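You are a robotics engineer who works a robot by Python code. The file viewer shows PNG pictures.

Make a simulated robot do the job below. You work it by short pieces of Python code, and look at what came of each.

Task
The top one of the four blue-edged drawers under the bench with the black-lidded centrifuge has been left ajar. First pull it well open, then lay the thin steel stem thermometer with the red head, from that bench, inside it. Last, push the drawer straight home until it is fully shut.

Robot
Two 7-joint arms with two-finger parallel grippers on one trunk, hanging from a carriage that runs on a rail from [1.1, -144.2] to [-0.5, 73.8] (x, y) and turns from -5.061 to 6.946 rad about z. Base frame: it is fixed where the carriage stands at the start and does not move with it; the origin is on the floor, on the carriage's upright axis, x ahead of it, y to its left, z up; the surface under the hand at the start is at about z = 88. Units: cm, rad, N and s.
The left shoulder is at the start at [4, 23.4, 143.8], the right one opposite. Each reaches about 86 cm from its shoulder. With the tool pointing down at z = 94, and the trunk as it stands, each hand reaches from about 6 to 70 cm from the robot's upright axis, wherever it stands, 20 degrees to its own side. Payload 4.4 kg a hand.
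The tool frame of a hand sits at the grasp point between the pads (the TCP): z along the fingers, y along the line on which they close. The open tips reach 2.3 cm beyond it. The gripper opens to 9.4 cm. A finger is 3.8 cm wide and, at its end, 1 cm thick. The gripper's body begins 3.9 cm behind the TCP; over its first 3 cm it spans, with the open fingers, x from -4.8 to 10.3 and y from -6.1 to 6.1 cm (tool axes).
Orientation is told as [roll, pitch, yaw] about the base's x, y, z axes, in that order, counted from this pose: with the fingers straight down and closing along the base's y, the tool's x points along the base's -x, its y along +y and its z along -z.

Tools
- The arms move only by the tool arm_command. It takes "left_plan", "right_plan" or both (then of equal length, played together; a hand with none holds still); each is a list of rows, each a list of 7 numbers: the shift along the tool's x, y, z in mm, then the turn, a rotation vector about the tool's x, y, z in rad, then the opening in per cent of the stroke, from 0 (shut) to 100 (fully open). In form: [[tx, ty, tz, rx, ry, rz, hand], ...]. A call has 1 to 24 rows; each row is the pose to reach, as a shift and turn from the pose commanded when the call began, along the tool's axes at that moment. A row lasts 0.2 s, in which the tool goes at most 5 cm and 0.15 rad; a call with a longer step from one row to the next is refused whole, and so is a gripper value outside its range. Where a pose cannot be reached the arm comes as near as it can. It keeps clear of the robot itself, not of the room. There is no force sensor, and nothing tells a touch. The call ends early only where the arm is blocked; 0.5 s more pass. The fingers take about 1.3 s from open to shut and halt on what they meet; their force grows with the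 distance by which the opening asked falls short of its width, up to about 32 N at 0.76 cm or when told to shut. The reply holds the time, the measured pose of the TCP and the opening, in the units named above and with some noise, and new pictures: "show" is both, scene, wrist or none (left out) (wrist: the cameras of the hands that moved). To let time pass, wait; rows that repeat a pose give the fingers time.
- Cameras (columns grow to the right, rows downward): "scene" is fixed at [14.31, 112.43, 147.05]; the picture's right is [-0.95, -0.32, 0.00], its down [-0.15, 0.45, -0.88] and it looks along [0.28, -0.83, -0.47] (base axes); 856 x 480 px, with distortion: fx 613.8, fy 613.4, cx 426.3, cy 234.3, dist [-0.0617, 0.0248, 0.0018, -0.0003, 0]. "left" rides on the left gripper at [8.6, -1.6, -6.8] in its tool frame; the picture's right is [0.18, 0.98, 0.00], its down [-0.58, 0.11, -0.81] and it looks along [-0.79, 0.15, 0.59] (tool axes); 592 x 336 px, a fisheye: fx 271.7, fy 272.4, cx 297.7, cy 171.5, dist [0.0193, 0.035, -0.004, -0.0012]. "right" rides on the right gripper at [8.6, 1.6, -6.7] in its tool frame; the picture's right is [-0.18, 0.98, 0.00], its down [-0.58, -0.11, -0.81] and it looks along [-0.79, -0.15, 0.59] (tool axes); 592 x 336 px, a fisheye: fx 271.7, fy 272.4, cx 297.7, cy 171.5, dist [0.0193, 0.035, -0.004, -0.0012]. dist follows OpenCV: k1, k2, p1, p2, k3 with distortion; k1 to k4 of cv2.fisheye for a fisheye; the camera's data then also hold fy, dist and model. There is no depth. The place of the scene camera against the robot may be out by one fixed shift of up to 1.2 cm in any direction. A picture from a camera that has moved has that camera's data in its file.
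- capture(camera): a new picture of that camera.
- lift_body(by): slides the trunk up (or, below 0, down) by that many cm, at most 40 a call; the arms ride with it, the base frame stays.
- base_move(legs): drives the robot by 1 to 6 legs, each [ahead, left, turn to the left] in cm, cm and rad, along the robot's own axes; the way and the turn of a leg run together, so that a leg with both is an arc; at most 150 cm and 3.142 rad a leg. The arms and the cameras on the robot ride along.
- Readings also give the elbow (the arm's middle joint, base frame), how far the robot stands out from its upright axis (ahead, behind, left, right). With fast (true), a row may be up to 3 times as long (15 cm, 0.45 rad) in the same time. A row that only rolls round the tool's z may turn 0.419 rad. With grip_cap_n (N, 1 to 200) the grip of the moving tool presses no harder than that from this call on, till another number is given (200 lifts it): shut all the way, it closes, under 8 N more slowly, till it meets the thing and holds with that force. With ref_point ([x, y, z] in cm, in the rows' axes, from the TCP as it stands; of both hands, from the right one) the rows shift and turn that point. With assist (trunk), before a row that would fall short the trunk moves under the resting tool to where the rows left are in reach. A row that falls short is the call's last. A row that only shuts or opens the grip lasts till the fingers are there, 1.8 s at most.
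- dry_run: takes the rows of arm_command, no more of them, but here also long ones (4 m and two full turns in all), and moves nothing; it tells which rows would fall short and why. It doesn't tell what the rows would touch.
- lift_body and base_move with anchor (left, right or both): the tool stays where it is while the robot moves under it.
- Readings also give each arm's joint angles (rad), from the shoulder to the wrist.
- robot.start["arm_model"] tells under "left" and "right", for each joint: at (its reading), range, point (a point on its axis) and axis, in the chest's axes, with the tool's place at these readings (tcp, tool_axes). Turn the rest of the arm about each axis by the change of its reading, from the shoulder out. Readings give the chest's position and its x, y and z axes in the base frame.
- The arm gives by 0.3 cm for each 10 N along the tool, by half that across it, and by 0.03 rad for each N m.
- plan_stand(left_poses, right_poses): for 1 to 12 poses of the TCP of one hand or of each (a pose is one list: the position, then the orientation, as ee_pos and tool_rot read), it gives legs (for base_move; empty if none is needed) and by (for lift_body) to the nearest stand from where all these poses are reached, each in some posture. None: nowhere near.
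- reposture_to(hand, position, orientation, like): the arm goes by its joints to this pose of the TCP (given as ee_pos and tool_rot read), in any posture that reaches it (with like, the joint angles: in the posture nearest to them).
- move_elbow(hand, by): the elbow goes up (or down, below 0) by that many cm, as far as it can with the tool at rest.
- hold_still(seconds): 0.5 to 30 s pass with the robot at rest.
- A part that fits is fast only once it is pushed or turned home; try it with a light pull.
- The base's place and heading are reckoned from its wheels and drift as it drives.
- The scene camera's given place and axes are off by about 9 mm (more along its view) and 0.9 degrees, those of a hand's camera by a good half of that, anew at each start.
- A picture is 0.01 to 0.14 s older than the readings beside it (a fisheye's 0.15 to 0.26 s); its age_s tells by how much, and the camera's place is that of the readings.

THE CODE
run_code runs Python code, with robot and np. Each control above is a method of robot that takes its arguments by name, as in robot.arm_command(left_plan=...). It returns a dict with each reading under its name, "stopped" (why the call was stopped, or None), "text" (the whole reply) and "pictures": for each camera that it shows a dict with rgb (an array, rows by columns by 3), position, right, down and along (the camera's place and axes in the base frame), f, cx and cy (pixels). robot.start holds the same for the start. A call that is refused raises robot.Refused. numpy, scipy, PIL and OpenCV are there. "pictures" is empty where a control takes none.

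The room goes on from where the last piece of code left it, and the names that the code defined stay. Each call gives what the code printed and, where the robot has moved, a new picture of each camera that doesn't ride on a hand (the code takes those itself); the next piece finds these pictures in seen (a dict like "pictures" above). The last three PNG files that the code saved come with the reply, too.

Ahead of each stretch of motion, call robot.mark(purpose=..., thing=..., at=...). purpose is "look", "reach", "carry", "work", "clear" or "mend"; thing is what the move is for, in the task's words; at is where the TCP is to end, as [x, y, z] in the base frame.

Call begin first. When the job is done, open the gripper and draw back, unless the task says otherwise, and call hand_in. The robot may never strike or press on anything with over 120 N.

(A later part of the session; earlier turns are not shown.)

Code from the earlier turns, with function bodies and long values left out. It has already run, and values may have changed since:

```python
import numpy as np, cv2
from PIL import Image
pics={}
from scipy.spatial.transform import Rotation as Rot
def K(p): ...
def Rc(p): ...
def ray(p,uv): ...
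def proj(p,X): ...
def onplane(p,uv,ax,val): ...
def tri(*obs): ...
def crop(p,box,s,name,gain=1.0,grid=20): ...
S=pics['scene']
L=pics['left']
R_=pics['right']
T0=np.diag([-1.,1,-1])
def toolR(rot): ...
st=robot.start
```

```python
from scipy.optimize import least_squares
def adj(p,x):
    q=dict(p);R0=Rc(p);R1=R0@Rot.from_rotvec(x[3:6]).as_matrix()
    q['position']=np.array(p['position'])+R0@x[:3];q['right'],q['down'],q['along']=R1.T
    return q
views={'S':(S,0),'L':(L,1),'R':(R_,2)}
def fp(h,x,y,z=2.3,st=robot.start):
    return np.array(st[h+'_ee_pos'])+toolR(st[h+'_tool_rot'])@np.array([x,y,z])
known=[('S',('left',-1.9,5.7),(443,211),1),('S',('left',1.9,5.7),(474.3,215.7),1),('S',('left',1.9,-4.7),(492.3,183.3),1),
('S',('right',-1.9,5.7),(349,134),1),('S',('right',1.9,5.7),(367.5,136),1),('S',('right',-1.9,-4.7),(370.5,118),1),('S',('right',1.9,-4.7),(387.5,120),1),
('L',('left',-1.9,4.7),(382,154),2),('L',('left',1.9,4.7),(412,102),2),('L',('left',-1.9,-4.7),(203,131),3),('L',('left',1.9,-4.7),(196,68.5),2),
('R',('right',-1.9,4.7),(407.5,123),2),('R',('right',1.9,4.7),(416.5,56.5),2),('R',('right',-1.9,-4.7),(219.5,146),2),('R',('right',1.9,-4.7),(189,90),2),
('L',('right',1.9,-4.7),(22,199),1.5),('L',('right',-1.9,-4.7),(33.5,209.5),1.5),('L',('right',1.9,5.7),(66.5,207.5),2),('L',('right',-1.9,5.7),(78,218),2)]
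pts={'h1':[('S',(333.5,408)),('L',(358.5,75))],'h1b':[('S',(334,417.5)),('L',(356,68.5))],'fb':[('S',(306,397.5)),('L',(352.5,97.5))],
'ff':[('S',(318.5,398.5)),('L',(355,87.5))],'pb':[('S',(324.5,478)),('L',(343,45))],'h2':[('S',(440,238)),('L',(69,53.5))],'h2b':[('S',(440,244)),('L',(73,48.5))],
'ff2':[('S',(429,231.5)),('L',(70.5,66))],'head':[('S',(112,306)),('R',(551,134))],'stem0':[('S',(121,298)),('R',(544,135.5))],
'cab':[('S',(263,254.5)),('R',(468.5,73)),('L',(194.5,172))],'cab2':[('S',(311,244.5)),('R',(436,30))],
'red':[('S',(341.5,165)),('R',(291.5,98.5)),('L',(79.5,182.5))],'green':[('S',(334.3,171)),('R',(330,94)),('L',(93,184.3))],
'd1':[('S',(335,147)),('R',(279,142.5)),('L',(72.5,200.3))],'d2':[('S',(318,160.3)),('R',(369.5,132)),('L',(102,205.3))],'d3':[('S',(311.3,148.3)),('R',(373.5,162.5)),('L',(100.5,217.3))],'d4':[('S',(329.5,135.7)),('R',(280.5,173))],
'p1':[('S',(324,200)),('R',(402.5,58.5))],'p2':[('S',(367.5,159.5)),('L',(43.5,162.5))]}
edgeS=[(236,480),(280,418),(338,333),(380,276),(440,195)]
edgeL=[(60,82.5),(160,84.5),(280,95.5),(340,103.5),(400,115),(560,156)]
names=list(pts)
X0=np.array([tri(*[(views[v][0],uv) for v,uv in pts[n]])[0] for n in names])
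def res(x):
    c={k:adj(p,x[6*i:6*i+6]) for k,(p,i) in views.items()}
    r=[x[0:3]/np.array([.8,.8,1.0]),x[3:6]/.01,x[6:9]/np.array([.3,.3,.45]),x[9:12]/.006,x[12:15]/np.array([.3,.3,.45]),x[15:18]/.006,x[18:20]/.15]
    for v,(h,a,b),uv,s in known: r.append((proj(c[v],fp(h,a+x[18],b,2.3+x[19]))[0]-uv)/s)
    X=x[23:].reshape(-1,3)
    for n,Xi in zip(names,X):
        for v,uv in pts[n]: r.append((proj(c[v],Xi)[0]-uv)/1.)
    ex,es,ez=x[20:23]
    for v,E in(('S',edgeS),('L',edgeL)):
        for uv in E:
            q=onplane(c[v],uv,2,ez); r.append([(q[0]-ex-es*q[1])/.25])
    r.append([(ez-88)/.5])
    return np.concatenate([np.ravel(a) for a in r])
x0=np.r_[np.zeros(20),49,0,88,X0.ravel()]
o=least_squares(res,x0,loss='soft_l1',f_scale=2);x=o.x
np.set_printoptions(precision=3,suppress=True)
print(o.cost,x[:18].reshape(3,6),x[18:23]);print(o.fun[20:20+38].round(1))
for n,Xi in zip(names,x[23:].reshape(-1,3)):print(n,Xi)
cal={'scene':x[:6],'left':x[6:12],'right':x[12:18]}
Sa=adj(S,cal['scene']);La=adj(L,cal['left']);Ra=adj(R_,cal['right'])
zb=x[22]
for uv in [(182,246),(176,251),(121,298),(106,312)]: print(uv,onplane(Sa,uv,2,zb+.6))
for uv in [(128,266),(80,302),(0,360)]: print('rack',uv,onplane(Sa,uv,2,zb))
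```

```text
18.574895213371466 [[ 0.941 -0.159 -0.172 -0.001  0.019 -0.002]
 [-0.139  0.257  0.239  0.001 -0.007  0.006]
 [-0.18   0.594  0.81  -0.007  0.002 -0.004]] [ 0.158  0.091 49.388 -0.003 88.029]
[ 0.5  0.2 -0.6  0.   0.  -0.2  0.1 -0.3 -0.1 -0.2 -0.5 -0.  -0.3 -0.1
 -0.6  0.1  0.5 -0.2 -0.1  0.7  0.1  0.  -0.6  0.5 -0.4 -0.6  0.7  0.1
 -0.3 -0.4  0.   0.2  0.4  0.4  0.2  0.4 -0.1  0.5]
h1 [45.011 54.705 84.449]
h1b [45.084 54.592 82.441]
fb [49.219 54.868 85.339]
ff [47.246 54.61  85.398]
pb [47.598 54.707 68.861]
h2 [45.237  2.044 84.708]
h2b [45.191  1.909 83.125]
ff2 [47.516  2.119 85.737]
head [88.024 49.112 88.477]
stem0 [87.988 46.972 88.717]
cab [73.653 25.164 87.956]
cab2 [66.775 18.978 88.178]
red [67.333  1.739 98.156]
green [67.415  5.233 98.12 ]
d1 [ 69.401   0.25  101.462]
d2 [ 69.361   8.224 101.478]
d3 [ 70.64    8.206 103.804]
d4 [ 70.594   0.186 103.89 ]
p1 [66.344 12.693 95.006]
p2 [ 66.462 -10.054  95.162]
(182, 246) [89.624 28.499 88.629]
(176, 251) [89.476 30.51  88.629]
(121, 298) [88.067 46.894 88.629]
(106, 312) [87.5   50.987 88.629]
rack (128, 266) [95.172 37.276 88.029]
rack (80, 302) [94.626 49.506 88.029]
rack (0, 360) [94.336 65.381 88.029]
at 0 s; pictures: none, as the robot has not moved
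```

```python
for uv in [(657,55),(665,58),(790,66),(797,20)]:
    print(uv,[onplane(Sa,uv,1,y).round(1) for y in (8,12,16)])
# closed drawers
print('2nd handle -y end',tri((Sa,(421.5,360)),(La,(145.5,5))))
print('2nd handle top',[onplane(Sa,uv,1,2.0) for uv in [(412.5,357.5),(421.5,360),(412.5,409),(421.5,412)]])
print('2nd drawer top corner',[onplane(Sa,uv,1,54.7) for uv in [(293,474),(304,475.5),(282,424),(289,418),(293.5,452),(313,457),(301,397)]])
AM=robot.start['arm_model']
def fk(h,q,full=False):
    m=AM[h];Rm=np.eye(3);t=np.zeros(3);P=[];A=[]
    for i in range(7):
        a=np.array(m['axis'][i]);a=a/np.linalg.norm(a);p=np.array(m['point'][i])
        P.append(Rm@p+t);A.append(Rm@a)
        Ri=Rot.from_rotvec(a*(q[i]-m['at'][i])).as_matrix()
        t=Rm@(p-Ri@p)+t;Rm=Rm@Ri
    tcp=Rm@np.array(m['tcp'])+t;Rt=Rm@np.array(m['tool_axes']).T
    return (tcp,Rt,np.array(P),np.array(A)) if full else (tcp,Rt)
for h in AM:
    q=np.array(AM[h]['at']);
    for e in (0.035,0.3,0.6,1.0):
        q[3]=e;P=fk(h,q,True)[2];print(h,e,np.linalg.norm(P[5]-P[1]))
def rpy(Rm): return Rot.from_matrix(Rm@T0.T).as_euler('xyz')
def frame(z,x):
    z=np.array(z,float);z/=np.linalg.norm(z);x=np.array(x,float);x-=z*(x@z);x/=np.linalg.norm(x);return np.array([x,np.cross(z,x),z]).T
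def pose(P,Rm): return [float(a) for a in list(P)+list(rpy(Rm))]
for sx in (1,-1):
  for sh in (1,-1):
    Rt=frame([0,0,-1],[-.08*sx,sx,0]);Rh=frame([1,0,0],[0,sh,0])
    try:
        r=robot.plan_stand(left_poses=[pose([88,49,90.6],Rt),pose([88,49,100],Rt),pose([32,40,76],Rt)],right_poses=[pose([44.8,28.4,83.65],Rh),pose([49,28.4,83.65],Rh),pose([17,28.4,83.65],Rh)])
        print(sx,sh,r['text'])
    except Exception as e: print(sx,sh,e)
```

```text
(657, 55) [array([  8.4,   8. , 127.3]), array([  8.6,  12. , 128. ]), array([  8.8,  16. , 128.8])]
(665, 58) [array([  7.2,   8. , 126.9]), array([  7.4,  12. , 127.7]), array([  7.6,  16. , 128.5])]
(790, 66) [array([-10.9,   8. , 127.4]), array([-10. ,  12. , 128.2]), array([ -9.1,  16. , 128.9])]
(797, 20) [array([-10.2,   8. , 134.1]), array([ -9.3,  12. , 134.6]), array([ -8.4,  16. , 135.1])]
2nd handle -y end (array([49.418,  2.159, 50.637]), [np.float64(0.48), np.float64(0.48)])
2nd handle top [array([51.325,  2.   , 50.464]), array([49.027,  2.   , 50.301]), array([51.327,  2.   , 33.581]), array([48.899,  2.   , 33.297])]
2nd drawer top corner [array([53.287, 54.7  , 67.63 ]), array([51.294, 54.7  , 68.049]), array([53.97 , 54.7  , 78.361]), array([52.593, 54.7  , 80.045]), array([52.626, 54.7  , 72.849]), array([49.271, 54.7  , 72.969]), array([50.102, 54.7  , 84.974])]
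left 0.035 70.09904310793412
left 0.3 70.1542109324011
left 0.6 68.74055405804945
left 1.0 64.47768145910089
right 0.035 70.10169734208671
right 0.3 70.15624615898277
right 0.6 68.74183706886231
right 1.0 64.47790415885221
1 1 legs: None
by: None
1 -1 legs: None
by: None
-1 1 legs: None
by: None
-1 -1 legs: None
by: None
at 0 s; pictures: scene
```

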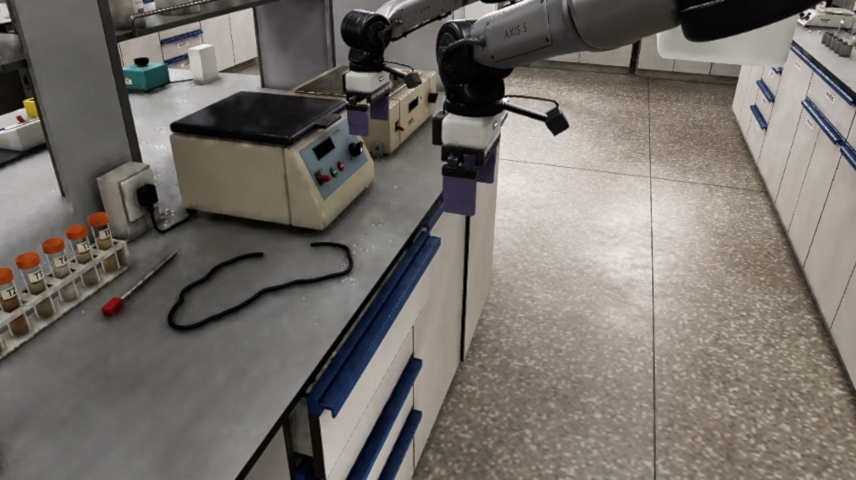

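```python
import time
def Rz(a): return Rot.from_rotvec([0,0,a]).as_matrix()
def railx(y): return 1.1+(y+144.2)*(-1.6/218)
def ik(h,P,Rm,stand,q0,it=60,mid=0.0):
    y,th,zc=stand; C=np.array([railx(y),y,zc]);B=Rz(th)
    Pt=B.T@(np.array(P,float)-C);Rt=B.T@Rm
    lo,hi=np.array(AM[h]['range']).T;q=np.array(q0,float).copy()
    for k in range(it):
        t,Rq,Pj,A=fk(h,q,True)
        e=np.r_[Pt-t,Rot.from_matrix(Rt@Rq.T).as_rotvec()*20]
        if np.linalg.norm(e)<.02: break
        J=np.r_[np.cross(A,t-Pj).T,A.T*20]
        free=np.ones(7,bool)
        for _ in range(3):
            Jf=J*free; dq=Jf.T@np.linalg.solve(Jf@Jf.T+1.0*np.eye(6),e)
            bad=((q<=lo+.021)&(dq<0))|((q>=hi-.021)&(dq>0))
            if not bad.any():break
            free&=~bad
        m=np.abs(dq).max()
        if m>.3:dq*=.3/m
        q=np.clip(q+dq,lo+.02,hi-.02)
    t,Rq,Pj,A=fk(h,q,True)
    err=np.linalg.norm(np.r_[Pt-t,Rot.from_matrix(Rt@Rq.T).as_rotvec()*20])
    return q,err,(B@Pj.T).T+C
qL0=np.array(AM['left']['at']);qR0=np.array(AM['right']['at'])
t0=time.time()
for th in (-.8,-1.0,-1.2,-1.4):
  for y in (30,40):
    for zc in (120,):
      stand=(y,th,zc)
      out=[]
      for sx in (1,-1):
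        Rt=frame([0,0,-1],[-.08*sx,sx,0])
        q,e,Pj=ik('left',[88,49,90.6],Rt,stand,qL0);out.append((sx,round(e,2),q.round(2)))
      print(stand,*out)
print(time.time()-t0)
```

```text
(30, -0.8, 120) (1, np.float64(0.01), array([ 1.08,  0.96, -0.61,  0.34,  0.97, -1.48, -1.42])) (-1, np.float64(0.01), array([ 1.07,  0.96, -0.58,  0.34,  0.94, -1.49,  1.72]))
(40, -0.8, 120) (1, np.float64(0.01), array([ 1.15,  0.83, -0.67,  0.34,  0.94, -1.49, -1.28])) (-1, np.float64(0.01), array([ 1.14,  0.82, -0.61,  0.35,  0.88, -1.5 ,  1.86]))
(30, -1.0, 120) (1, np.float64(0.0), array([ 0.54,  1.35, -0.59,  0.66,  1.49, -1.39, -1.28])) (-1, np.float64(0.01), array([ 0.5 ,  1.34, -0.5 ,  0.66,  1.44, -1.41,  1.86]))
(40, -1.0, 120) (1, np.float64(0.0), array([ 0.67,  1.2 , -0.47,  0.73,  1.2 , -1.51, -1.12])) (-1, np.float64(0.0), array([ 0.68,  1.2 , -0.48,  0.73,  1.21, -1.51,  2.03]))
(30, -1.2, 120) (1, np.float64(0.01), array([ 0.61,  1.66, -1.53,  0.72,  2.39, -1.08, -1.44])) (-1, np.float64(0.0), array([ 0.34,  1.66, -1.33,  0.72,  2.47, -1.06,  1.68]))
(40, -1.2, 120) (1, np.float64(0.01), array([ 0.39,  1.61, -1.03,  0.85,  2.05, -1.13, -1.15])) (-1, np.float64(0.0), array([ 0.22,  1.61, -0.88,  0.85,  2.07, -1.12,  1.99]))
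(30, -1.4, 120) (1, np.float64(0.02), array([ 1.31,  1.84, -2.39,  0.64,  2.58, -1.08, -1.59])) (-1, np.float64(0.01), array([ 1.11,  1.78, -2.43,  0.64,  2.84, -1.05,  1.47]))
(40, -1.4, 120) (1, np.float64(0.0), array([ 0.84,  1.79, -1.91,  0.85,  2.52, -0.99, -1.36])) (-1, np.float64(0.0), array([ 0.54,  1.77, -1.77,  0.85,  2.71, -0.95,  1.7 ]))
0.08046603202819824
at 0 s; pictures: none, as the robot has not moved
```

```python
from scipy.spatial.transform import Slerp
np.set_printoptions(precision=2,suppress=True,linewidth=200)
def follow(h,stand,q,poses,n=10,show=True):
    y,th,zc=stand;C=np.array([railx(y),y,zc]);B=Rz(th)
    t,Rq=fk(h,q);P0=B@t+C;R0=B@Rq
    for P1,R1 in poses:
        sl=Slerp([0,1],Rot.from_matrix([R0,R1]));em=0
        for s in np.linspace(0,1,n+1)[1:]:
            q,e,Pj=ik(h,P0+(np.array(P1)-P0)*s,sl(s).as_matrix(),stand,q);em=max(em,e)
        lo,hi=np.array(AM[h]['range']).T
        if show: print('   ',h,np.array(P1),'err',round(em,2),'q',q,'marg',round(np.min(np.r_[q-lo,hi-q]),2),'elbow',Pj[3].round(0),'wrist',Pj[5].round(0))
        P0,R0=np.array(P1,float),R1
    return q
for stand in [(40,-1.0,122),(48,-1.0,122),(52,-1.1,122)]:
    print(stand)
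    for sh in (1,-1):
        Rh=frame([1,0,0],[0,sh,0]);print(' sh',sh)
        follow('right',stand,qR0,[([38,28.4,83.65],Rh),([49,28.4,83.65],Rh),([30,28.4,83.65],Rh),([17,28.4,83.65],Rh)])
    for sx in (1,-1):
        Rt=frame([0,0,-1],[-.08*sx,sx,0]);print(' sx',sx)
        follow('left',stand,qL0,[([86,49,100],Rt),([88,49,90.6],Rt),([86,49,100],Rt),([35,40,100],Rt),([35,40,76],Rt)])
```

```text
(40, -1.0, 122)
 sh 1
    right [38.   28.4  83.65] err 0.01 q [-0.05 -0.16 -0.98  1.51 -2.83  0.05 -2.01] marg 0.03 elbow [-11.  29.  85.] wrist [22. 28. 84.]
    right [49.   28.4  83.65] err 0.02 q [ 0.21 -0.38 -1.05  1.06 -2.31 -0.12 -2.4 ] marg 0.02 elbow [ 1. 26. 89.] wrist [33. 28. 84.]
    right [30.   28.4  83.65] err 0.0 q [-0.2  -0.   -0.95  1.75 -2.38  0.09 -2.5 ] marg 0.4 elbow [-19.  30.  85.] wrist [14. 28. 84.]
    right [17.   28.4  83.65] err 0.0 q [-0.34  0.33 -0.98  2.02 -2.35 -0.02 -2.47] marg 0.5 elbow [-32.  27.  87.] wrist [ 1. 28. 84.]
 sh -1
    right [38.   28.4  83.65] err 15.42 q [ 1.53 -0.38 -2.3   1.77 -2.84  1.01 -2.68] marg 0.02 elbow [ 14.   4. 119.] wrist [25. 27. 97.]
    right [49.   28.4  83.65] err 16.32 q [ 1.41 -0.38 -2.25  1.37 -2.84  0.56 -2.91] marg 0.02 elbow [ 14.   5. 115.] wrist [34. 22. 95.]
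    right [30.   28.4  83.65] err 17.02 q [ 1.38 -0.38 -2.25  1.94 -2.84  1.5  -2.76] marg 0.02 elbow [ 14.   5. 114.] wrist [19. 33. 98.]
    right [17.   28.4  83.65] err 17.21 q [ 1.33 -0.38 -2.37  2.25 -2.84  1.9  -2.55] marg 0.02 elbow [ 13.   5. 112.] wrist [ 7. 35. 98.]
 sx 1
    left [ 86  49 100] err 0.01 q [ 0.55  1.34 -0.36  0.99  1.29 -1.63 -0.98] marg 0.38 elbow [ 56.  62. 115.] wrist [ 86.  49. 116.]
    left [88.  49.  90.6] err 0.02 q [ 0.66  1.16 -0.43  0.68  1.16 -1.48 -1.14] marg 0.52 elbow [ 57.  57. 111.] wrist [ 88.  49. 107.]
    left [ 86  49 100] err 0.02 q [ 0.55  1.33 -0.36  0.99  1.29 -1.63 -0.98] marg 0.38 elbow [ 56.  62. 115.] wrist [ 86.  49. 116.]
    left [ 35  40 100] err 8.87 q [-0.67  2.55 -0.14  2.49  1.91 -0.4   0.31] marg 0.02 elbow [ 51.  43. 144.] wrist [ 44.  34. 114.]
    left [35 40 76] err 8.26 q [-0.41  0.94 -0.48  2.32  0.49 -1.43  0.37] marg 0.19 elbow [ 43.  71. 100.] wrist [35. 40. 92.]
 sx -1
    left [ 86  49 100] err 0.01 q [ 0.55  1.33 -0.36  0.99  1.29 -1.63  2.16] marg 0.38 elbow [ 56.  62. 115.] wrist [ 86.  49. 116.]
    left [88.  49.  90.6] err 0.02 q [ 0.66  1.16 -0.43  0.68  1.16 -1.48  2.  ] marg 0.52 elbow [ 57.  57. 111.] wrist [ 88.  49. 107.]
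    left [ 86  49 100] err 0.02 q [ 0.55  1.33 -0.35  0.99  1.29 -1.63  2.16] marg 0.38 elbow [ 56.  62. 115.] wrist [ 86.  49. 116.]
    left [ 35  40 100] err 9.14 q [-0.61  2.55 -0.28  2.49  2.26 -0.3   2.98] marg 0.02 elbow [ 51.  44. 145.] wrist [ 46.  36. 114.]
    left [35 40 76] err 12.21 q [-1.13  2.55 -0.24  2.43  2.84  0.36  2.29] marg 0.02 elbow [ 55.  37. 132.] wrist [ 43.  41. 102.]
(48, -1.0, 122)
 sh 1
    right [38.   28.4  83.65] err 0.01 q [ 0.12 -0.05 -0.99  1.51 -2.82  0.05 -1.81] marg 0.04 elbow [-11.  29.  85.] wrist [22. 28. 84.]
    right [49.   28.4  83.65] err 0.0 q [ 0.34 -0.3  -1.01  1.06 -2.8  -0.09 -1.78] marg 0.06 elbow [ 1. 28. 90.] wrist [33. 28. 84.]
    right [30.   28.4  83.65] err 0.0 q [ 0.    0.13 -0.97  1.75 -2.82  0.07 -1.81] marg 0.04 elbow [-19.  29.  85.] wrist [14. 28. 84.]
    right [17.   28.4  83.65] err 0.0 q [-0.18  0.43 -0.94  2.02 -2.81 -0.01 -1.8 ] marg 0.05 elbow [-32.  29.  87.] wrist [ 1. 28. 84.]
 sh -1
    right [38.   28.4  83.65] err 17.81 q [ 1.61 -0.38 -2.55  1.69 -2.84  0.97 -2.46] marg 0.02 elbow [ 14.  12. 121.] wrist [24. 26. 94.]
    right [49.   28.4  83.65] err 18.13 q [ 1.37 -0.38 -2.22  1.14 -2.84  0.52 -2.98] marg 0.02 elbow [ 13.  13. 113.] wrist [38. 25. 95.]
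    right [30.   28.4  83.65] err 17.29 q [ 1.5  -0.38 -2.37  1.92 -2.84  1.52 -2.56] marg 0.02 elbow [ 14.  12. 117.] wrist [19. 36. 96.]
    right [17.   28.4  83.65] err 16.79 q [ 1.52 -0.38 -2.55  2.25 -2.84  1.8  -2.24] marg 0.02 elbow [ 14.  12. 118.] wrist [ 7. 36. 96.]
 sx 1
    left [ 86  49 100] err 0.02 q [ 0.81  1.18 -0.48  0.95  1.13 -1.7  -0.91] marg 0.3 elbow [ 57.  65. 113.] wrist [ 86.  49. 116.]
    left [88.  49.  90.6] err 0.02 q [ 0.86  1.03 -0.53  0.61  1.05 -1.51 -1.08] marg 0.5 elbow [ 57.  60. 110.] wrist [ 88.  49. 107.]
    left [ 86  49 100] err 0.02 q [ 0.81  1.18 -0.48  0.94  1.13 -1.7  -0.91] marg 0.3 elbow [ 57.  65. 113.] wrist [ 86.  49. 116.]
    left [ 35  40 100] err 4.66 q [ 0.96  1.14 -1.15  2.49  1.45 -1.7   0.81] marg 0.02 elbow [ 58.  62. 113.] wrist [ 39.  35. 115.]
    left [35 40 76] err 4.13 q [ 0.77  1.04 -1.73  2.22  0.68 -1.21  0.9 ] marg 0.29 elbow [ 55.  62. 106.] wrist [35. 40. 92.]
 sx -1
    left [ 86  49 100] err 0.02 q [ 0.8   1.17 -0.46  0.95  1.12 -1.71  2.23] marg 0.3 elbow [ 57.  64. 113.] wrist [ 86.  49. 116.]
    left [88.  49.  90.6] err 0.02 q [ 0.85  1.02 -0.51  0.61  1.04 -1.51  2.06] marg 0.5 elbow [ 57.  59. 110.] wrist [ 88.  49. 107.]
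    left [ 86  49 100] err 0.02 q [ 0.8   1.17 -0.46  0.95  1.12 -1.71  2.23] marg 0.3 elbow [ 57.  64. 113.] wrist [ 86.  49. 116.]
    left [ 35  40 100] err 7.81 q [-0.6   2.55 -0.11  2.49  2.36 -0.27  2.98] marg 0.02 elbow [ 50.  52. 146.] wrist [ 44.  41. 116.]
    left [35 40 76] err 12.69 q [-1.13  2.55 -0.1   2.35  2.84  0.27  2.36] marg 0.02 elbow [ 55.  44. 132.] wrist [ 44.  44. 102.]
(52, -1.1, 122)
 sh 1
    right [38.   28.4  83.65] err 0.01 q [ 0.28 -0.03 -1.11  1.43 -2.84  0.01 -1.63] marg 0.02 elbow [-11.  29.  86.] wrist [22. 28. 84.]
    right [49.   28.4  83.65] err 0.0 q [ 0.47 -0.32 -1.15  0.93 -2.81 -0.16 -1.59] marg 0.05 elbow [ 1. 29. 92.] wrist [33. 28. 84.]
    right [30.   28.4  83.65] err 0.0 q [ 0.18  0.16 -1.09  1.68 -2.84  0.04 -1.64] marg 0.02 elbow [-19.  29.  85.] wrist [14. 28. 84.]
    right [17.   28.4  83.65] err 0.0 q [ 0.02  0.48 -1.06  1.96 -2.84 -0.03 -1.63] marg 0.03 elbow [-32.  29.  88.] wrist [ 1. 28. 84.]
 sh -1
    right [38.   28.4  83.65] err 15.13 q [ 1.44 -0.29 -2.2   1.54 -2.84  0.74 -2.98] marg 0.02 elbow [  8.  13. 116.] wrist [29. 30. 97.]
    right [49.   28.4  83.65] err 15.69 q [ 1.32 -0.38 -2.24  1.01 -2.84  0.43 -2.98] marg 0.02 elbow [ 10.  16. 112.] wrist [36. 22. 93.]
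    right [30.   28.4  83.65] err 16.38 q [ 1.47 -0.15 -2.2   1.83 -2.84  0.89 -2.98] marg 0.02 elbow [  4.   9. 117.] wrist [22. 30. 99.]
    right [17.   28.4  83.65] err 19.09 q [ 1.49  0.04 -2.23  2.2  -2.84  1.09 -2.98] marg 0.02 elbow [ -2.   5. 117.] wrist [ 11.  31. 101.]
 sx 1
    left [ 86  49 100] err 0.02 q [ 0.66  1.27 -0.4   0.98  1.22 -1.67 -0.84] marg 0.34 elbow [ 58.  66. 114.] wrist [ 86.  49. 116.]
    left [88.  49.  90.6] err 0.02 q [ 0.73  1.11 -0.46  0.68  1.12 -1.5  -1.01] marg 0.51 elbow [ 58.  62. 111.] wrist [ 88.  49. 107.]
    left [ 86  49 100] err 0.02 q [ 0.66  1.27 -0.4   0.98  1.22 -1.67 -0.84] marg 0.34 elbow [ 58.  66. 114.] wrist [ 86.  49. 116.]
    left [ 35  40 100] err 3.92 q [-0.75  2.55  0.21  2.49  1.61 -0.59  0.94] marg 0.02 elbow [ 51.  47. 143.] wrist [ 38.  36. 115.]
    left [35 40 76] err 11.5 q [-1.13  2.55  0.03  2.35  0.55 -0.36  1.71] marg 0.02 elbow [ 54.  42. 132.] wrist [ 41.  41. 102.]
 sx -1
    left [ 86  49 100] err 0.01 q [ 0.67  1.27 -0.41  0.98  1.22 -1.67  2.3 ] marg 0.34 elbow [ 58.  66. 114.] wrist [ 86.  49. 116.]
    left [88.  49.  90.6] err 0.02 q [ 0.73  1.11 -0.46  0.68  1.12 -1.5   2.14] marg 0.51 elbow [ 58.  62. 111.] wrist [ 88.  49. 107.]
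    left [ 86  49 100] err 0.02 q [ 0.66  1.27 -0.4   0.98  1.22 -1.67  2.3 ] marg 0.34 elbow [ 58.  66. 114.] wrist [ 86.  49. 116.]
    left [ 35  40 100] err 7.63 q [-0.58  2.55 -0.15  2.49  2.43 -0.22  2.98] marg 0.02 elbow [ 50.  51. 146.] wrist [ 44.  41. 116.]
    left [35 40 76] err 12.32 q [-1.13  2.55 -0.1   2.33  2.84  0.26  2.46] marg 0.02 elbow [ 55.  43. 132.] wrist [ 44.  43. 101.]
at 0 s; pictures: none, as the robot has not moved
```

```python
print('opposite bench',[onplane(Sa,uv,2,88) for uv in [(792,42),(825,70),(855,97)]],[onplane(Sa,uv,2,0) for uv in [(735,115),(790,250),(855,385)]])
def swivel(h,P,Rm,stand,q0):
    q,e,Pj=ik(h,P,Rm,stand,q0,200)
    if e>.3: return []
    lo,hi=np.array(AM[h]['range']).T;out=[(q,Pj)]
    for sg in (1,-1):
        qq=q.copy();prev=None;lst=[]
        for k in range(60):
            t,Rq,Pp,A=fk(h,qq,True);J=np.r_[np.cross(A,t-Pp).T,A.T*20];nv=np.linalg.svd(J)[2][-1]
            nv=nv*sg if prev is None else nv*np.sign(nv@prev)
            if prev is None: nv=nv*np.sign(nv[2])*sg
            prev=nv;qn=qq+nv*.12
            if (qn<lo+.02).any() or (qn>hi-.02).any():break
            qq,e,Pj2=ik(h,P,Rm,stand,qn)
            if e>.3:break
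            lst.append((qq,Pj2))
        out=out+lst if sg==1 else lst[::-1]+out
    return out
def best(h,P,Rm,stand,q0):
    lo,hi=np.array(AM[h]['range']).T
    s=swivel(h,P,Rm,stand,q0)
    if not s: return 'none'
    m=[np.min(np.r_[q-lo,hi-q]) for q,_ in s];i=int(np.argmax(m));c=[np.sum(((q-(lo+hi)/2)/(hi-lo))**2) for q,_ in s];j=int(np.argmin(c))
    return f"marg {m[i]:.2f} el {s[i][1][3].round(0)} | mid q {s[j][0]} el {s[j][1][3].round(0)} | elbow z {min(p[3][2] for _,p in s):.0f}..{max(p[3][2] for _,p in s):.0f}"
Rt=frame([0,0,-1],[-.08,1,0]);Rh=frame([1,0,0],[0,1,0])
for stand in [(46,-1.0,123),(52,-1.1,123)]:
    print(stand)
    for P in [(88,49,90.6),(50,40,95),(38,38,90),(35,38,76),(35,25,76)]: print('  L',P,best('left',P,Rt,stand,np.array([.7,1.1,-.8,1.5,1.1,-1.5,0])))
    for P in [(38,28.4,83.65),(49,28.4,83.65),(17,28.4,83.65)]: print('  R',P,best('right',P,Rh,stand,np.array([.6,0.1,-1.5,1.5,-2,.6,-2])))
print(robot.plan_stand(left_poses=[pose([88,49,90.6],Rt)])['text'])
print(robot.plan_stand(left_poses=[pose([80,49,92],Rt)])['text'])
```

```text
opposite bench [array([ -72.5 , -264.97,   88.  ]), array([ -73.15, -196.5 ,   88.  ]), array([ -72.95, -149.95,   88.  ])] [array([ -82.31, -430.8 ,    0.  ]), array([ -80.91, -192.09,    0.  ]), array([-84.43, -90.43,   0.  ])]
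(46, -1.0, 123)
  L (88, 49, 90.6) marg 0.58 el [ 57.  59. 113.] | mid q [ 0.76  0.98 -0.23  0.61  0.84 -1.55 -1.15] el [ 57.  58. 110.] | elbow z 107..120
  L (50, 40, 95) marg 0.21 el [ 56.  71. 121.] | mid q [ 0.42  1.47 -0.77  2.31  1.26 -1.38  0.34] el [ 55.  71. 118.] | elbow z 101..124
  L (38, 38, 90) marg 0.04 el [ 57.  63. 114.] | mid q [ 0.52  1.19 -1.09  2.48  0.96 -1.52  0.71] el [ 55.  66. 110.] | elbow z 97..125
  L (35, 38, 76) marg 0.32 el [ 54.  61. 105.] | mid q [ 0.34  1.01 -1.24  2.19  0.63 -1.34  0.7 ] el [ 51.  64. 102.] | elbow z 87..114
  L (35, 25, 76) marg 0.59 el [ 53.  50. 103.] | mid q [ 0.57  0.73 -1.25  1.93  0.77 -1.45  0.63] el [50. 53. 98.] | elbow z 85..118
  R (38, 28.4, 83.65) marg 0.33 el [-11.  29.  86.] | mid q [ 0.07 -0.08 -0.98  1.49 -2.34  0.03 -2.35] el [-11.  29.  86.] | elbow z 86..86
  R (49, 28.4, 83.65) marg 0.17 el [ 3. 19. 94.] | mid q [ 0.59 -0.24 -1.5   1.02 -1.54 -0.41 -2.55] el [ 3. 20. 93.] | elbow z 90..103
  R (17, 28.4, 83.65) marg 0.52 el [-32.  27.  88.] | mid q [ 0.1   0.53 -1.35  1.99 -1.58 -0.37 -2.9 ] el [-30.  18.  89.] | elbow z 88..101
(52, -1.1, 123)
  L (88, 49, 90.6) marg 0.61 el [ 59.  62. 113.] | mid q [ 0.68  1.03 -0.2   0.65  0.89 -1.55 -1.06] el [ 57.  60. 110.] | elbow z 106..121
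  L (50, 40, 95) marg 0.25 el [ 58.  70. 121.] | mid q [ 0.51  1.44 -0.85  2.27  1.27 -1.39  0.41] el [ 58.  71. 118.] | elbow z 101..124
  L (38, 38, 90) marg 0.10 el [ 59.  62. 114.] | mid q [ 0.56  1.16 -1.07  2.41  0.99 -1.54  0.77] el [ 57.  65. 109.] | elbow z 95..125
  L (35, 38, 76) marg 0.38 el [ 55.  60. 105.] | mid q [ 0.38  0.97 -1.22  2.14  0.68 -1.35  0.75] el [ 53.  64. 102.] | elbow z 86..116
  L (35, 25, 76) marg 0.68 el [ 54.  49. 105.] | mid q [ 0.6   0.71 -1.22  1.84  0.81 -1.44  0.65] el [50. 53. 99.] | elbow z 86..118
  R (38, 28.4, 83.65) marg 0.42 el [-7. 17. 95.] | mid q [ 0.52  0.04 -1.45  1.4  -1.5  -0.29 -2.67] el [-9. 22. 91.] | elbow z 88..109
  R (49, 28.4, 83.65) marg 0.11 el [ 3. 24. 96.] | mid q [ 0.66 -0.29 -1.53  0.88 -1.89 -0.35 -2.12] el [ 3. 25. 95.] | elbow z 93..103
  R (17, 28.4, 83.65) marg 0.58 el [-31.  27.  89.] | mid q [ 0.18  0.53 -1.27  1.93 -1.8  -0.19 -2.57] el [-31.  24.  90.] | elbow z 89..104
legs: [[-0.27, 36.94, 0.0], [0.0, 0.0, -1.047]]
by: -30.0
legs: [[-0.23, 30.72, 0.0], [0.0, 0.0, -1.047]]
by: -30.0
at 0 s; pictures: scene
```

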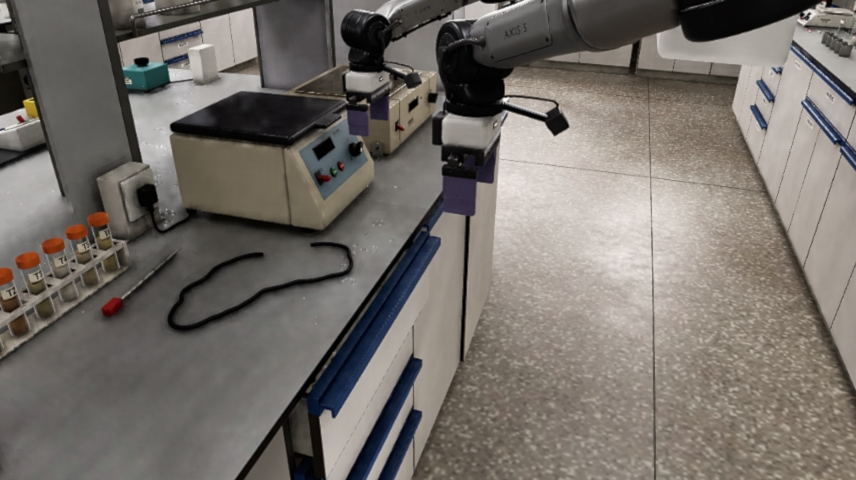

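```python
robot.mark(purpose='reach',thing='handle of the top blue-edged drawer',at=[44.8,28.4,83.7])
r=robot.base_move(legs=[[-19,51,-1.08]])
print(r['text'])
if r['stopped'] is None or 'cut' in str(r['stopped']):
    r=robot.lift_body(by=-22)
    print(r['text'])
last=r
```

```text
time: 3.2
left_ee_pos: [50.58, 45.0, 116.67]
left_tool_rot: [0.0, -0.001, -1.056]
left_finger_gap: 9.42
left_joint angles: [0.185, 1.639, -0.621, 2.335, 1.307, -1.213, 0.787]
left_elbow: [55.82, 74.89, 144.82]
right_ee_pos: [32.59, 0.26, 110.93]
right_tool_rot: [-0.001, 0.0, -1.055]
right_finger_gap: 9.38
right_joint angles: [1.37, 0.016, -1.752, 1.004, -1.644, 1.307, -2.126]
right_elbow: [1.73, 4.99, 135.96]
trunk travel left (down, up): [-57.5, 19.5]
robot x, y, heading: [-0.63, 50.02, -1.054]
stands out: [65.1, 9.4, 68.2, 29.5]
chest position: [-0.26, 50.41, 143.81]
chest axes: [[0.492, -0.8706, 0.0001], [0.8706, 0.492, -0.0002], [0.0001, 0.0002, 1.0]]
cut short: leg 1
time: 6.6
left_ee_pos: [50.63, 44.94, 94.63]
left_tool_rot: [0.0, -0.002, -1.056]
left_finger_gap: 9.42
left_joint angles: [0.168, 1.635, -0.607, 2.334, 1.3, -1.211, 0.789]
left_elbow: [56.04, 74.89, 122.96]
right_ee_pos: [32.6, 0.35, 88.99]
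right_tool_rot: [-0.001, 0.0, -1.055]
right_finger_gap: 9.38
right_joint angles: [1.367, 0.016, -1.749, 1.002, -1.649, 1.309, -2.126]
right_elbow: [1.46, 5.0, 113.83]
trunk travel left (down, up): [-35.5, 41.5]
robot x, y, heading: [-0.62, 50.05, -1.054]
stands out: [65.1, 9.4, 68.2, 29.5]
chest position: [-0.24, 50.51, 122.0]
chest axes: [[0.4919, -0.8707, 0.0001], [0.8707, 0.4919, 0.0001], [-0.0001, 0.0, 1.0]]
at 7 s; pictures: scene
```

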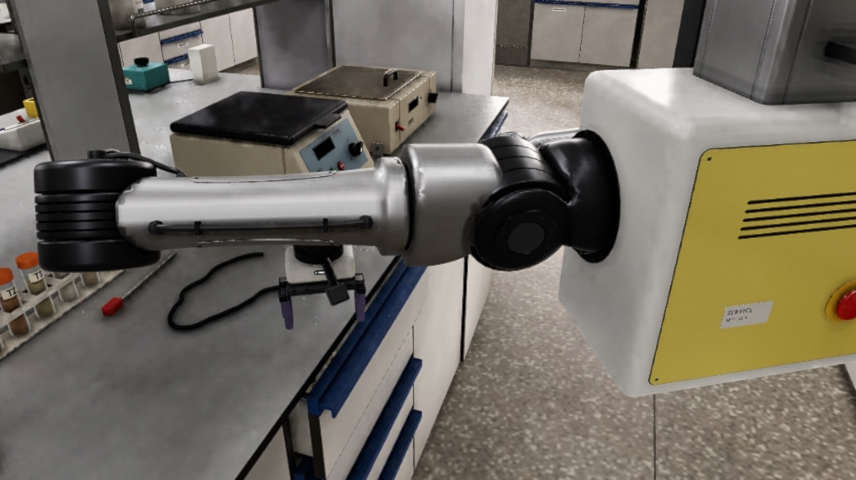

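```python
def snap(c):
    p=robot.capture(camera=c)['pictures'][c]
    return adj(p,cal[c]),p
S1,S1r=snap('scene');L1,L1r=snap('left');R1,R1r=snap('right')
print(S1r['position'],S1r['along'])
def overlay(p,P3,name,s=2,gain=1.5,box=None,lines=None):
    a=p['rgb'];x0,y0=0,0
    if box: x0,y0,x1,y1=box;a=a[y0:y1,x0:x1]
    a=(255*(a/255.)**(1/gain)).astype(np.uint8)
    a=cv2.resize(a,None,fx=s,fy=s,interpolation=cv2.INTER_CUBIC)
    f=lambda uv:(int(round((uv[0]-x0+.5)*s)),int(round((uv[1]-y0+.5)*s)))
    if len(P3):
      for uv in proj(p,P3):
        if np.abs(uv).max()<5000: cv2.circle(a,f(uv),3,(255,255,0),1)
    for A,B in (lines or []):
        for uv in proj(p,np.linspace(A,B,40)):
            if np.abs(uv).max()<5000: cv2.circle(a,f(uv),1,(255,0,0),-1)
    Image.fromarray(a).save(name)
W=dict(zip(names,x[23:].reshape(-1,3)))
def tips(h,st,g=None):
    g=st[h+'_finger_gap']/2
    return [fp(h,a+.16,b,2.39,st) for a in(-1.9,1.9) for b in (g,-g,g+1,-g-1)]
lines=[(W['h1'],W['h2']),(W['h1b'],W['h2b']),(W['ff'],W['ff2']),([49.39+.003*20,-20,88.03],[49.39-.003*90,90,88.03])]
overlay(S1,tips('left',last),'a.png',8,1.3,(260,260,380,345))
overlay(L1,list(W.values()),'b.png',2,1.5,None,lines)
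overlay(R1,list(W.values()),'c.png',2,1.5,None,lines)
```

```text
[ 14.31 112.43 147.05] [ 0.28 -0.83 -0.47]
at 7 s; pictures: a.png, b.png, c.png
```

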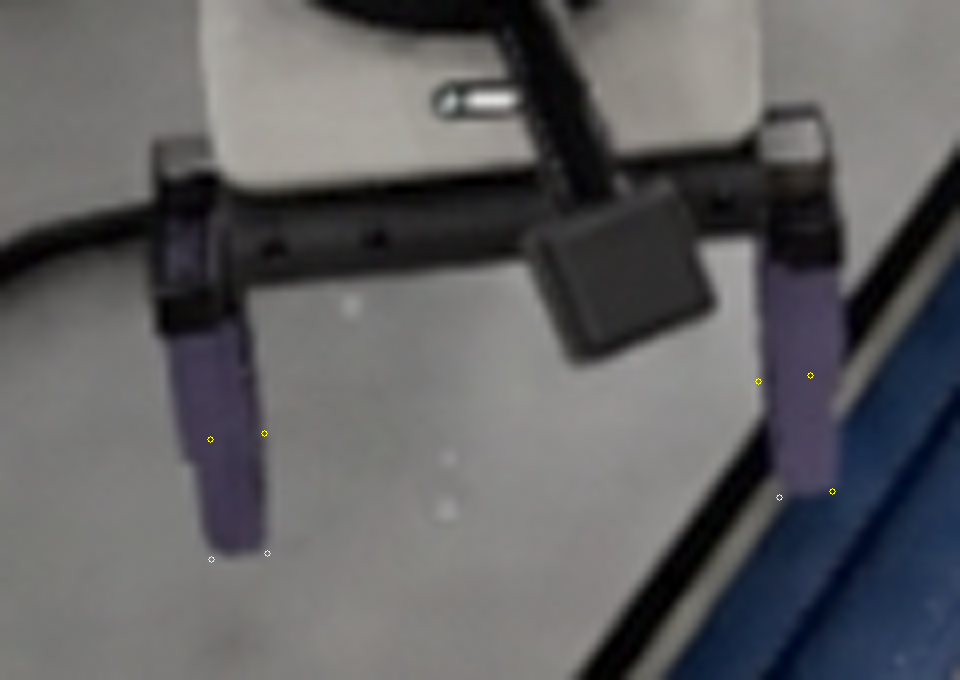

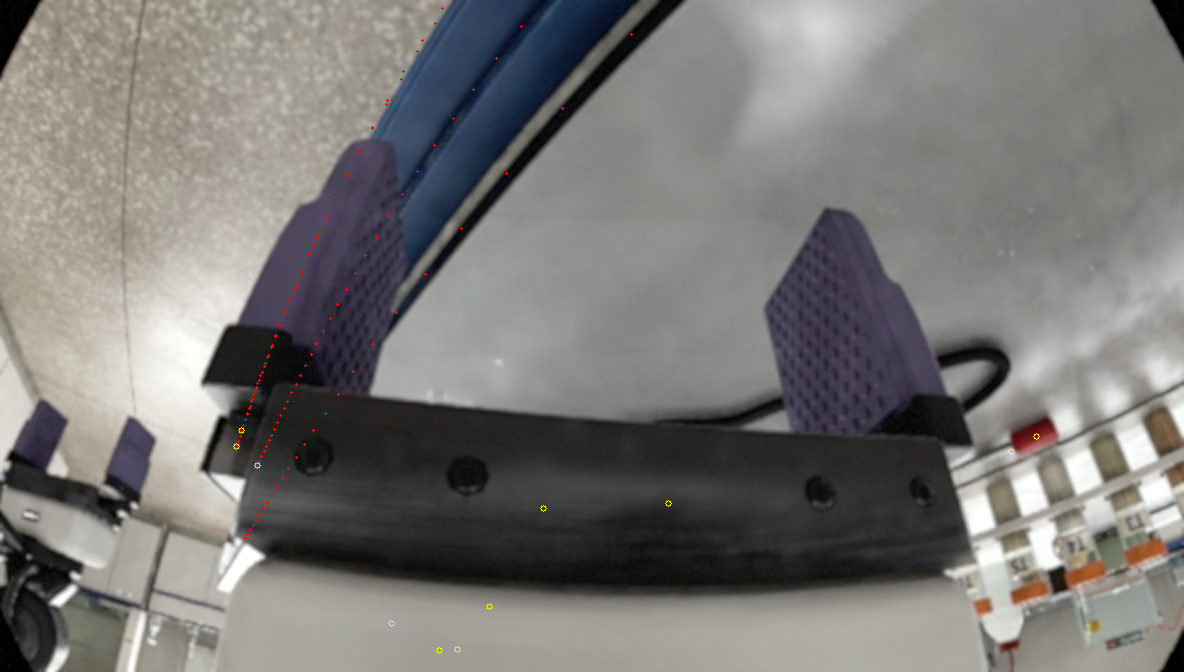

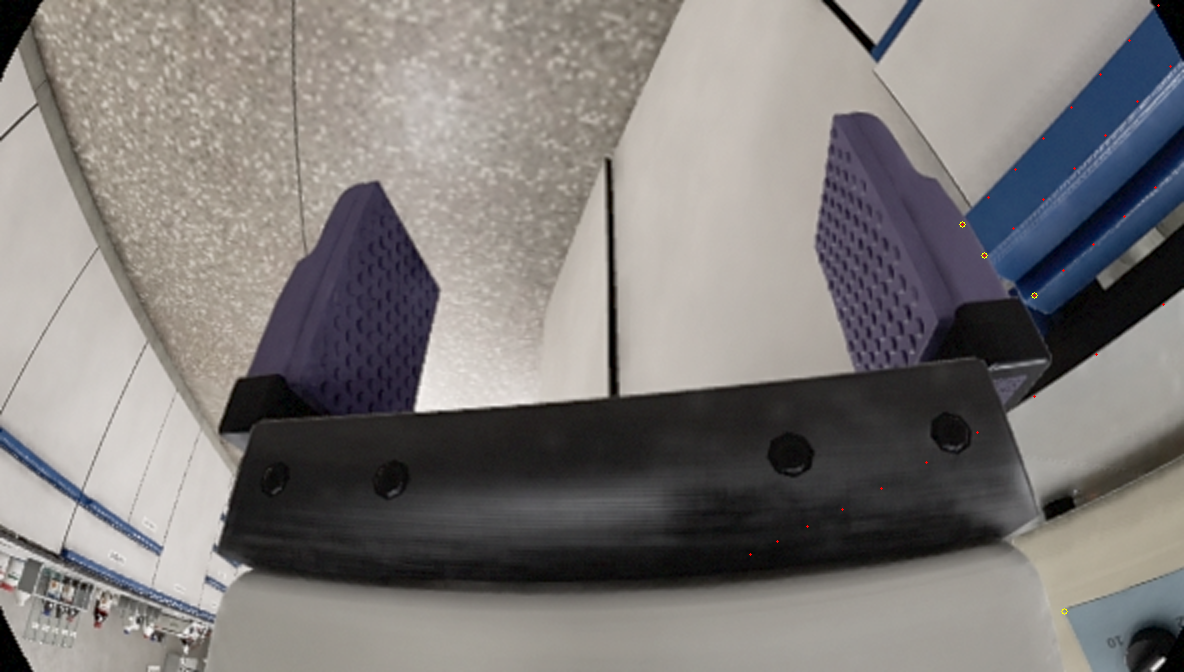

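```python
def cur(h,st=None):
    st=st or last
    return np.array(st[h+'_ee_pos'],float),toolR(st[h+'_tool_rot'])
def row(P0,R0,P,Rm,g):
    return [float(v) for v in np.r_[R0.T@(np.array(P)-P0)*10,Rot.from_matrix(R0.T@Rm).as_rotvec(),g]]
def ease(n,a=.25):
    t=np.arange(1,n+1)/n;v=1/(1-a)
    return np.where(t<a,v*t*t/(2*a),np.where(t>1-a,1-v*(1-t)**2/(2*a),v*(t-a/2)))
def path(P0,R0,ctrl,R1,g0,g1,n,rot_end=1.0,a=.25):
    C=[np.array(P0,float)]+[np.array(c,float) for c in ctrl]
    from math import comb
    k=len(C)-1;u=np.linspace(0,1,400)
    B=sum(comb(k,i)*((1-u)**(k-i)*u**i)[:,None]*C[i] for i in range(k+1))
    s=np.r_[0,np.cumsum(np.linalg.norm(np.diff(B,axis=0),axis=1))];s=s/max(s[-1],1e-9)
    sl=Slerp([0,1],Rot.from_matrix([R0,R1]));out=[]
    for e in ease(n,a):
        P=np.array([np.interp(e,s,B[:,j]) for j in range(3)]);f=min(1,e/rot_end)
        out.append((P,sl(min(1,max(0,f))).as_matrix(),g0+(g1-g0)*f))
    return out
def rows(P0,R0,pp):
    rw=[row(P0,R0,*p) for p in pp]
    prevP,prevR=P0,R0;ms=mr=0
    for P,Rm,g in pp:
        ms=max(ms,np.linalg.norm(P-prevP));mr=max(mr,Rot.from_matrix(prevR.T@Rm).magnitude());prevP,prevR=P,Rm
    print('rows',len(rw),'max step',round(ms,2),round(mr,3))
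    return rw
ax=np.array([1,.005,0]);ax/=np.linalg.norm(ax)
Rh=frame(ax,[0,1,0])
P0,R0=cur('right')
pp=path(P0,R0,[[31,24,84],[39.5,28.4,83.75]],Rh,100,55,16)
rw=rows(P0,R0,pp)
more=[row(P0,R0,P,Rh,55) for P in ([44.8,28.4,83.75],[30,28.3,83.75],[16,28.25,83.75],[49.3,28.4,83.75])]
print(robot.dry_run(right_plan=rw+more)['text'])
q=np.array(last['right_joint angles']);stand=(50.5,-1.056,122)
for P,Rm,g in pp:
    q,e,Pj=ik('right',P,Rm,stand,q);print(P,q,round(e,2),Pj[3].round(0))
```

```text
rows 16 max step 2.56 0.136
every row is in reach
[32.58  0.66 88.92] [ 1.36  0.03 -1.75  1.02 -1.65  1.3  -2.11] 0.01 [  1.   5. 114.]
[32.52  1.6  88.73] [ 1.36  0.06 -1.74  1.09 -1.67  1.25 -2.06] 0.0 [  0.   4. 113.]
[32.44  3.17 88.4 ] [ 1.34  0.1  -1.73  1.19 -1.7   1.18 -1.98] 0.0 [ -1.   3. 113.]
[32.37  5.36 87.94] [ 1.31  0.15 -1.72  1.32 -1.76  1.07 -1.88] 0.0 [ -3.   3. 112.]
[32.35  7.87 87.42] [ 1.27  0.2  -1.71  1.43 -1.85  0.95 -1.75] 0.0 [ -5.   2. 111.]
[32.4  10.37 86.91] [ 1.22  0.24 -1.7   1.53 -1.98  0.83 -1.62] 0.0 [ -7.   2. 109.]
[32.55 12.88 86.41] [ 1.16  0.26 -1.69  1.61 -2.15  0.73 -1.47] 0.0 [ -8.   3. 107.]
[32.82 15.38 85.91] [ 1.06  0.27 -1.65  1.66 -2.36  0.66 -1.33] 0.0 [ -9.   4. 104.]
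[33.23 17.86 85.44] [ 0.94  0.27 -1.58  1.69 -2.57  0.6  -1.23] 0.0 [-10.   6. 100.]
[33.83 20.31 84.98] [ 0.8   0.26 -1.5   1.7  -2.77  0.54 -1.16] 0.0 [-11.   9.  96.]
[34.67 22.69 84.55] [ 0.56  0.2  -1.29  1.68 -2.84  0.48 -1.34] 0.0 [-12.  15.  91.]
[35.84 24.93 84.18] [ 0.36  0.1  -1.12  1.63 -2.81  0.38 -1.59] 0.0 [-12.  22.  87.]
[37.21 26.68 83.93] [ 0.29  0.03 -1.08  1.55 -2.84  0.23 -1.64] 0.01 [-12.  26.  86.]
[38.41 27.73 83.8 ] [ 0.25 -0.02 -1.07  1.48 -2.84  0.12 -1.68] 0.0 [-10.  28.  86.]
[39.22 28.25 83.76] [ 0.25 -0.05 -1.06  1.44 -2.84  0.04 -1.68] 0.0 [-10.  29.  86.]
[39.5  28.4  83.75] [ 0.24 -0.06 -1.06  1.42 -2.84  0.02 -1.69] 0.01 [-9. 29. 86.]
at 7 s; pictures: scene
```

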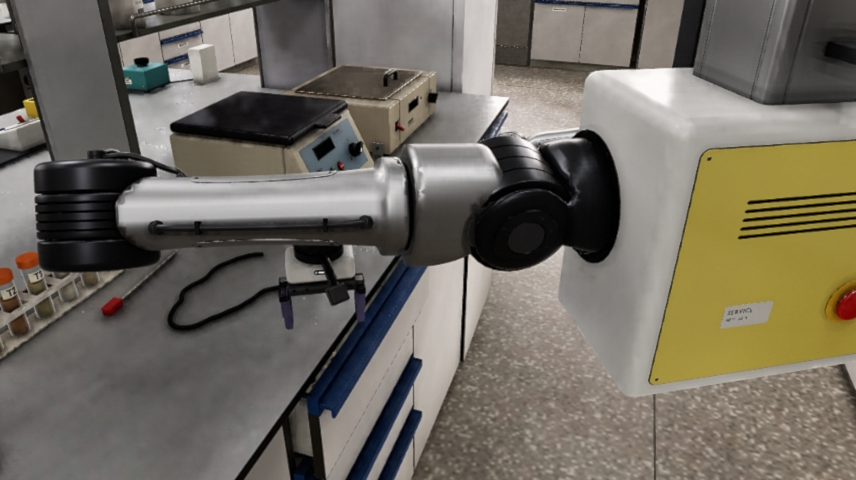

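```python
robot.mark(purpose='reach',thing='handle of the top blue-edged drawer',at=[44.8,28.4,83.75])
last=robot.arm_command(right_plan=rw);print(last['text'])
R2,R2r=snap('right');L2,L2r=snap('left')
overlay(R2,tips('right',last),'a.png',2,1.3,None,lines)
overlay(L2,tips('right',last),'b.png',2,1.3,None,lines)
```

```text
time: 10.3
left_ee_pos: [50.63, 44.95, 94.62]
left_tool_rot: [0.0, -0.002, -1.056]
left_finger_gap: 9.42
left_joint angles: [0.169, 1.639, -0.606, 2.337, 1.307, -1.213, 0.789]
left_elbow: [55.77, 74.8, 122.93]
right_ee_pos: [39.59, 28.5, 83.82]
right_tool_rot: [1.571, -0.001, -1.569]
right_finger_gap: 5.16
right_joint angles: [0.239, -0.063, -1.059, 1.424, -2.88, 0.024, -1.658]
right_elbow: [-9.29, 28.83, 86.05]
right joints allow a turn about the tool's z of: [2.269, -1.222]
trunk travel left (down, up): [-35.5, 41.5]
robot x, y, heading: [-0.62, 50.05, -1.054]
stands out: [41.6, 9.4, 68.2, 29.8]
chest position: [-0.33, 50.47, 121.71]
chest axes: [[0.4919, -0.8707, 0.0002], [0.8707, 0.4919, -0.0001], [0.0, 0.0002, 1.0]]
at 10 s; pictures: scene, a.png, b.png
```

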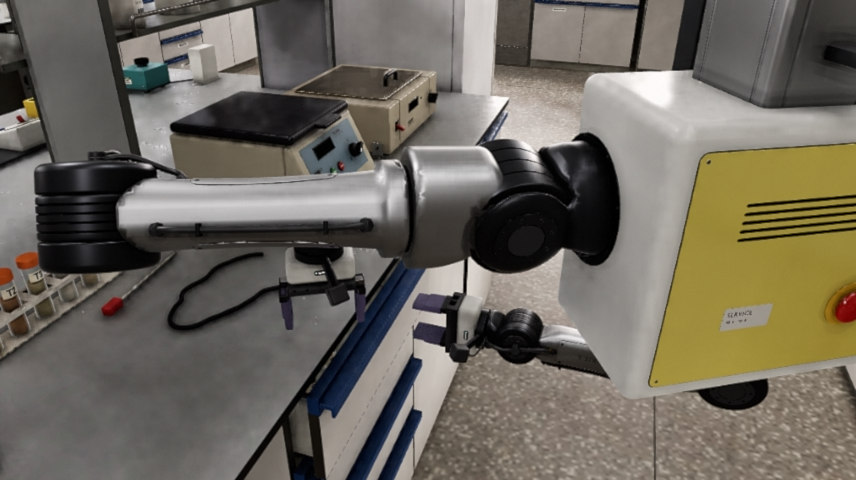

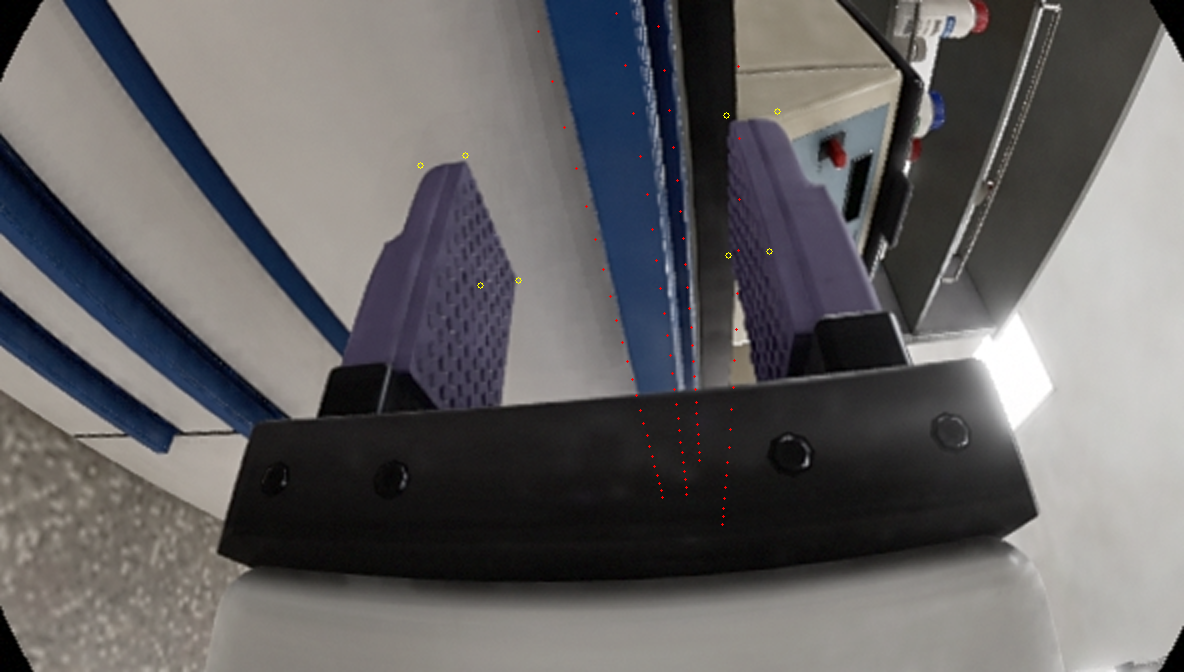

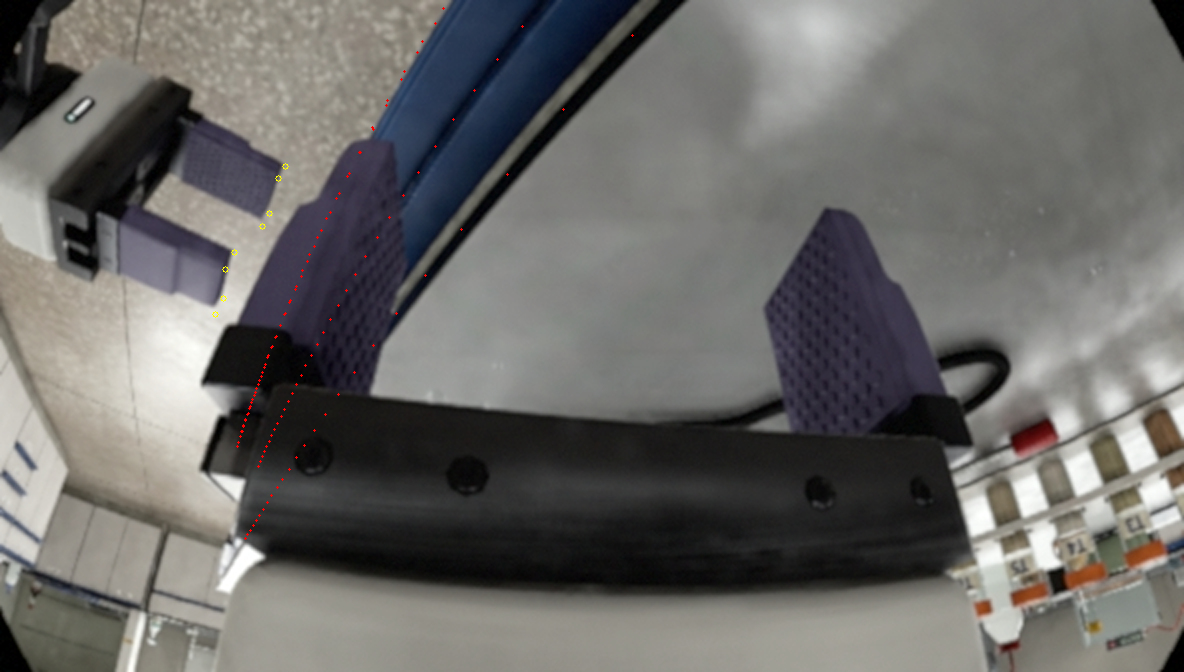

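```python
for uv in [(546/2,0),(592/2,190/2),(637/2,390/2)]: print('bottom',onplane(R2,uv,0,45.25))
for uv in [(640/2,40/2),(659/2,200/2),(679/2,385/2)]: print('top',onplane(R2,uv,0,45.35))
P0,R0=cur('right')
G=np.array([44.9,28.45,83.88])
pp=path(P0,R0,[G],Rh,55,45,5,a=.4)
rw=rows(P0,R0,pp)
last=robot.arm_command(right_plan=rw);print(last['text'])
R3,R3r=snap('right')
overlay(R3,tips('right',last),'a.png',2,1.3,None,lines)
```

```text
bottom [45.25 32.27 83.1 ]
bottom [45.25 26.63 83.1 ]
bottom [45.25 15.6  83.06]
top [45.35 30.87 85.02]
top [45.35 25.87 84.94]
top [45.35 15.51 84.92]
rows 5 max step 1.77 0.001
time: 12.9
left_ee_pos: [50.62, 44.98, 94.62]
left_tool_rot: [0.0, -0.001, -1.056]
left_finger_gap: 9.42
left_joint angles: [0.169, 1.639, -0.606, 2.335, 1.306, -1.213, 0.789]
left_elbow: [55.77, 74.8, 122.93]
right_ee_pos: [44.93, 28.61, 83.67]
right_tool_rot: [1.572, 0.002, -1.565]
right_finger_gap: 4.18
right_joint angles: [0.382, -0.164, -1.155, 1.21, -1.958, -0.086, -2.466]
right_elbow: [-3.7, 27.17, 88.35]
right joints allow a turn about the tool's z of: [5.585, 0.0]
trunk travel left (down, up): [-35.5, 41.5]
robot x, y, heading: [-0.62, 50.05, -1.054]
stands out: [44.1, 9.4, 68.2, 30.0]
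chest position: [-0.34, 50.5, 121.75]
chest axes: [[0.4919, -0.8707, -0.0001], [0.8707, 0.4919, -0.0001], [0.0001, -0.0001, 1.0]]
at 13 s; pictures: scene, a.png
```

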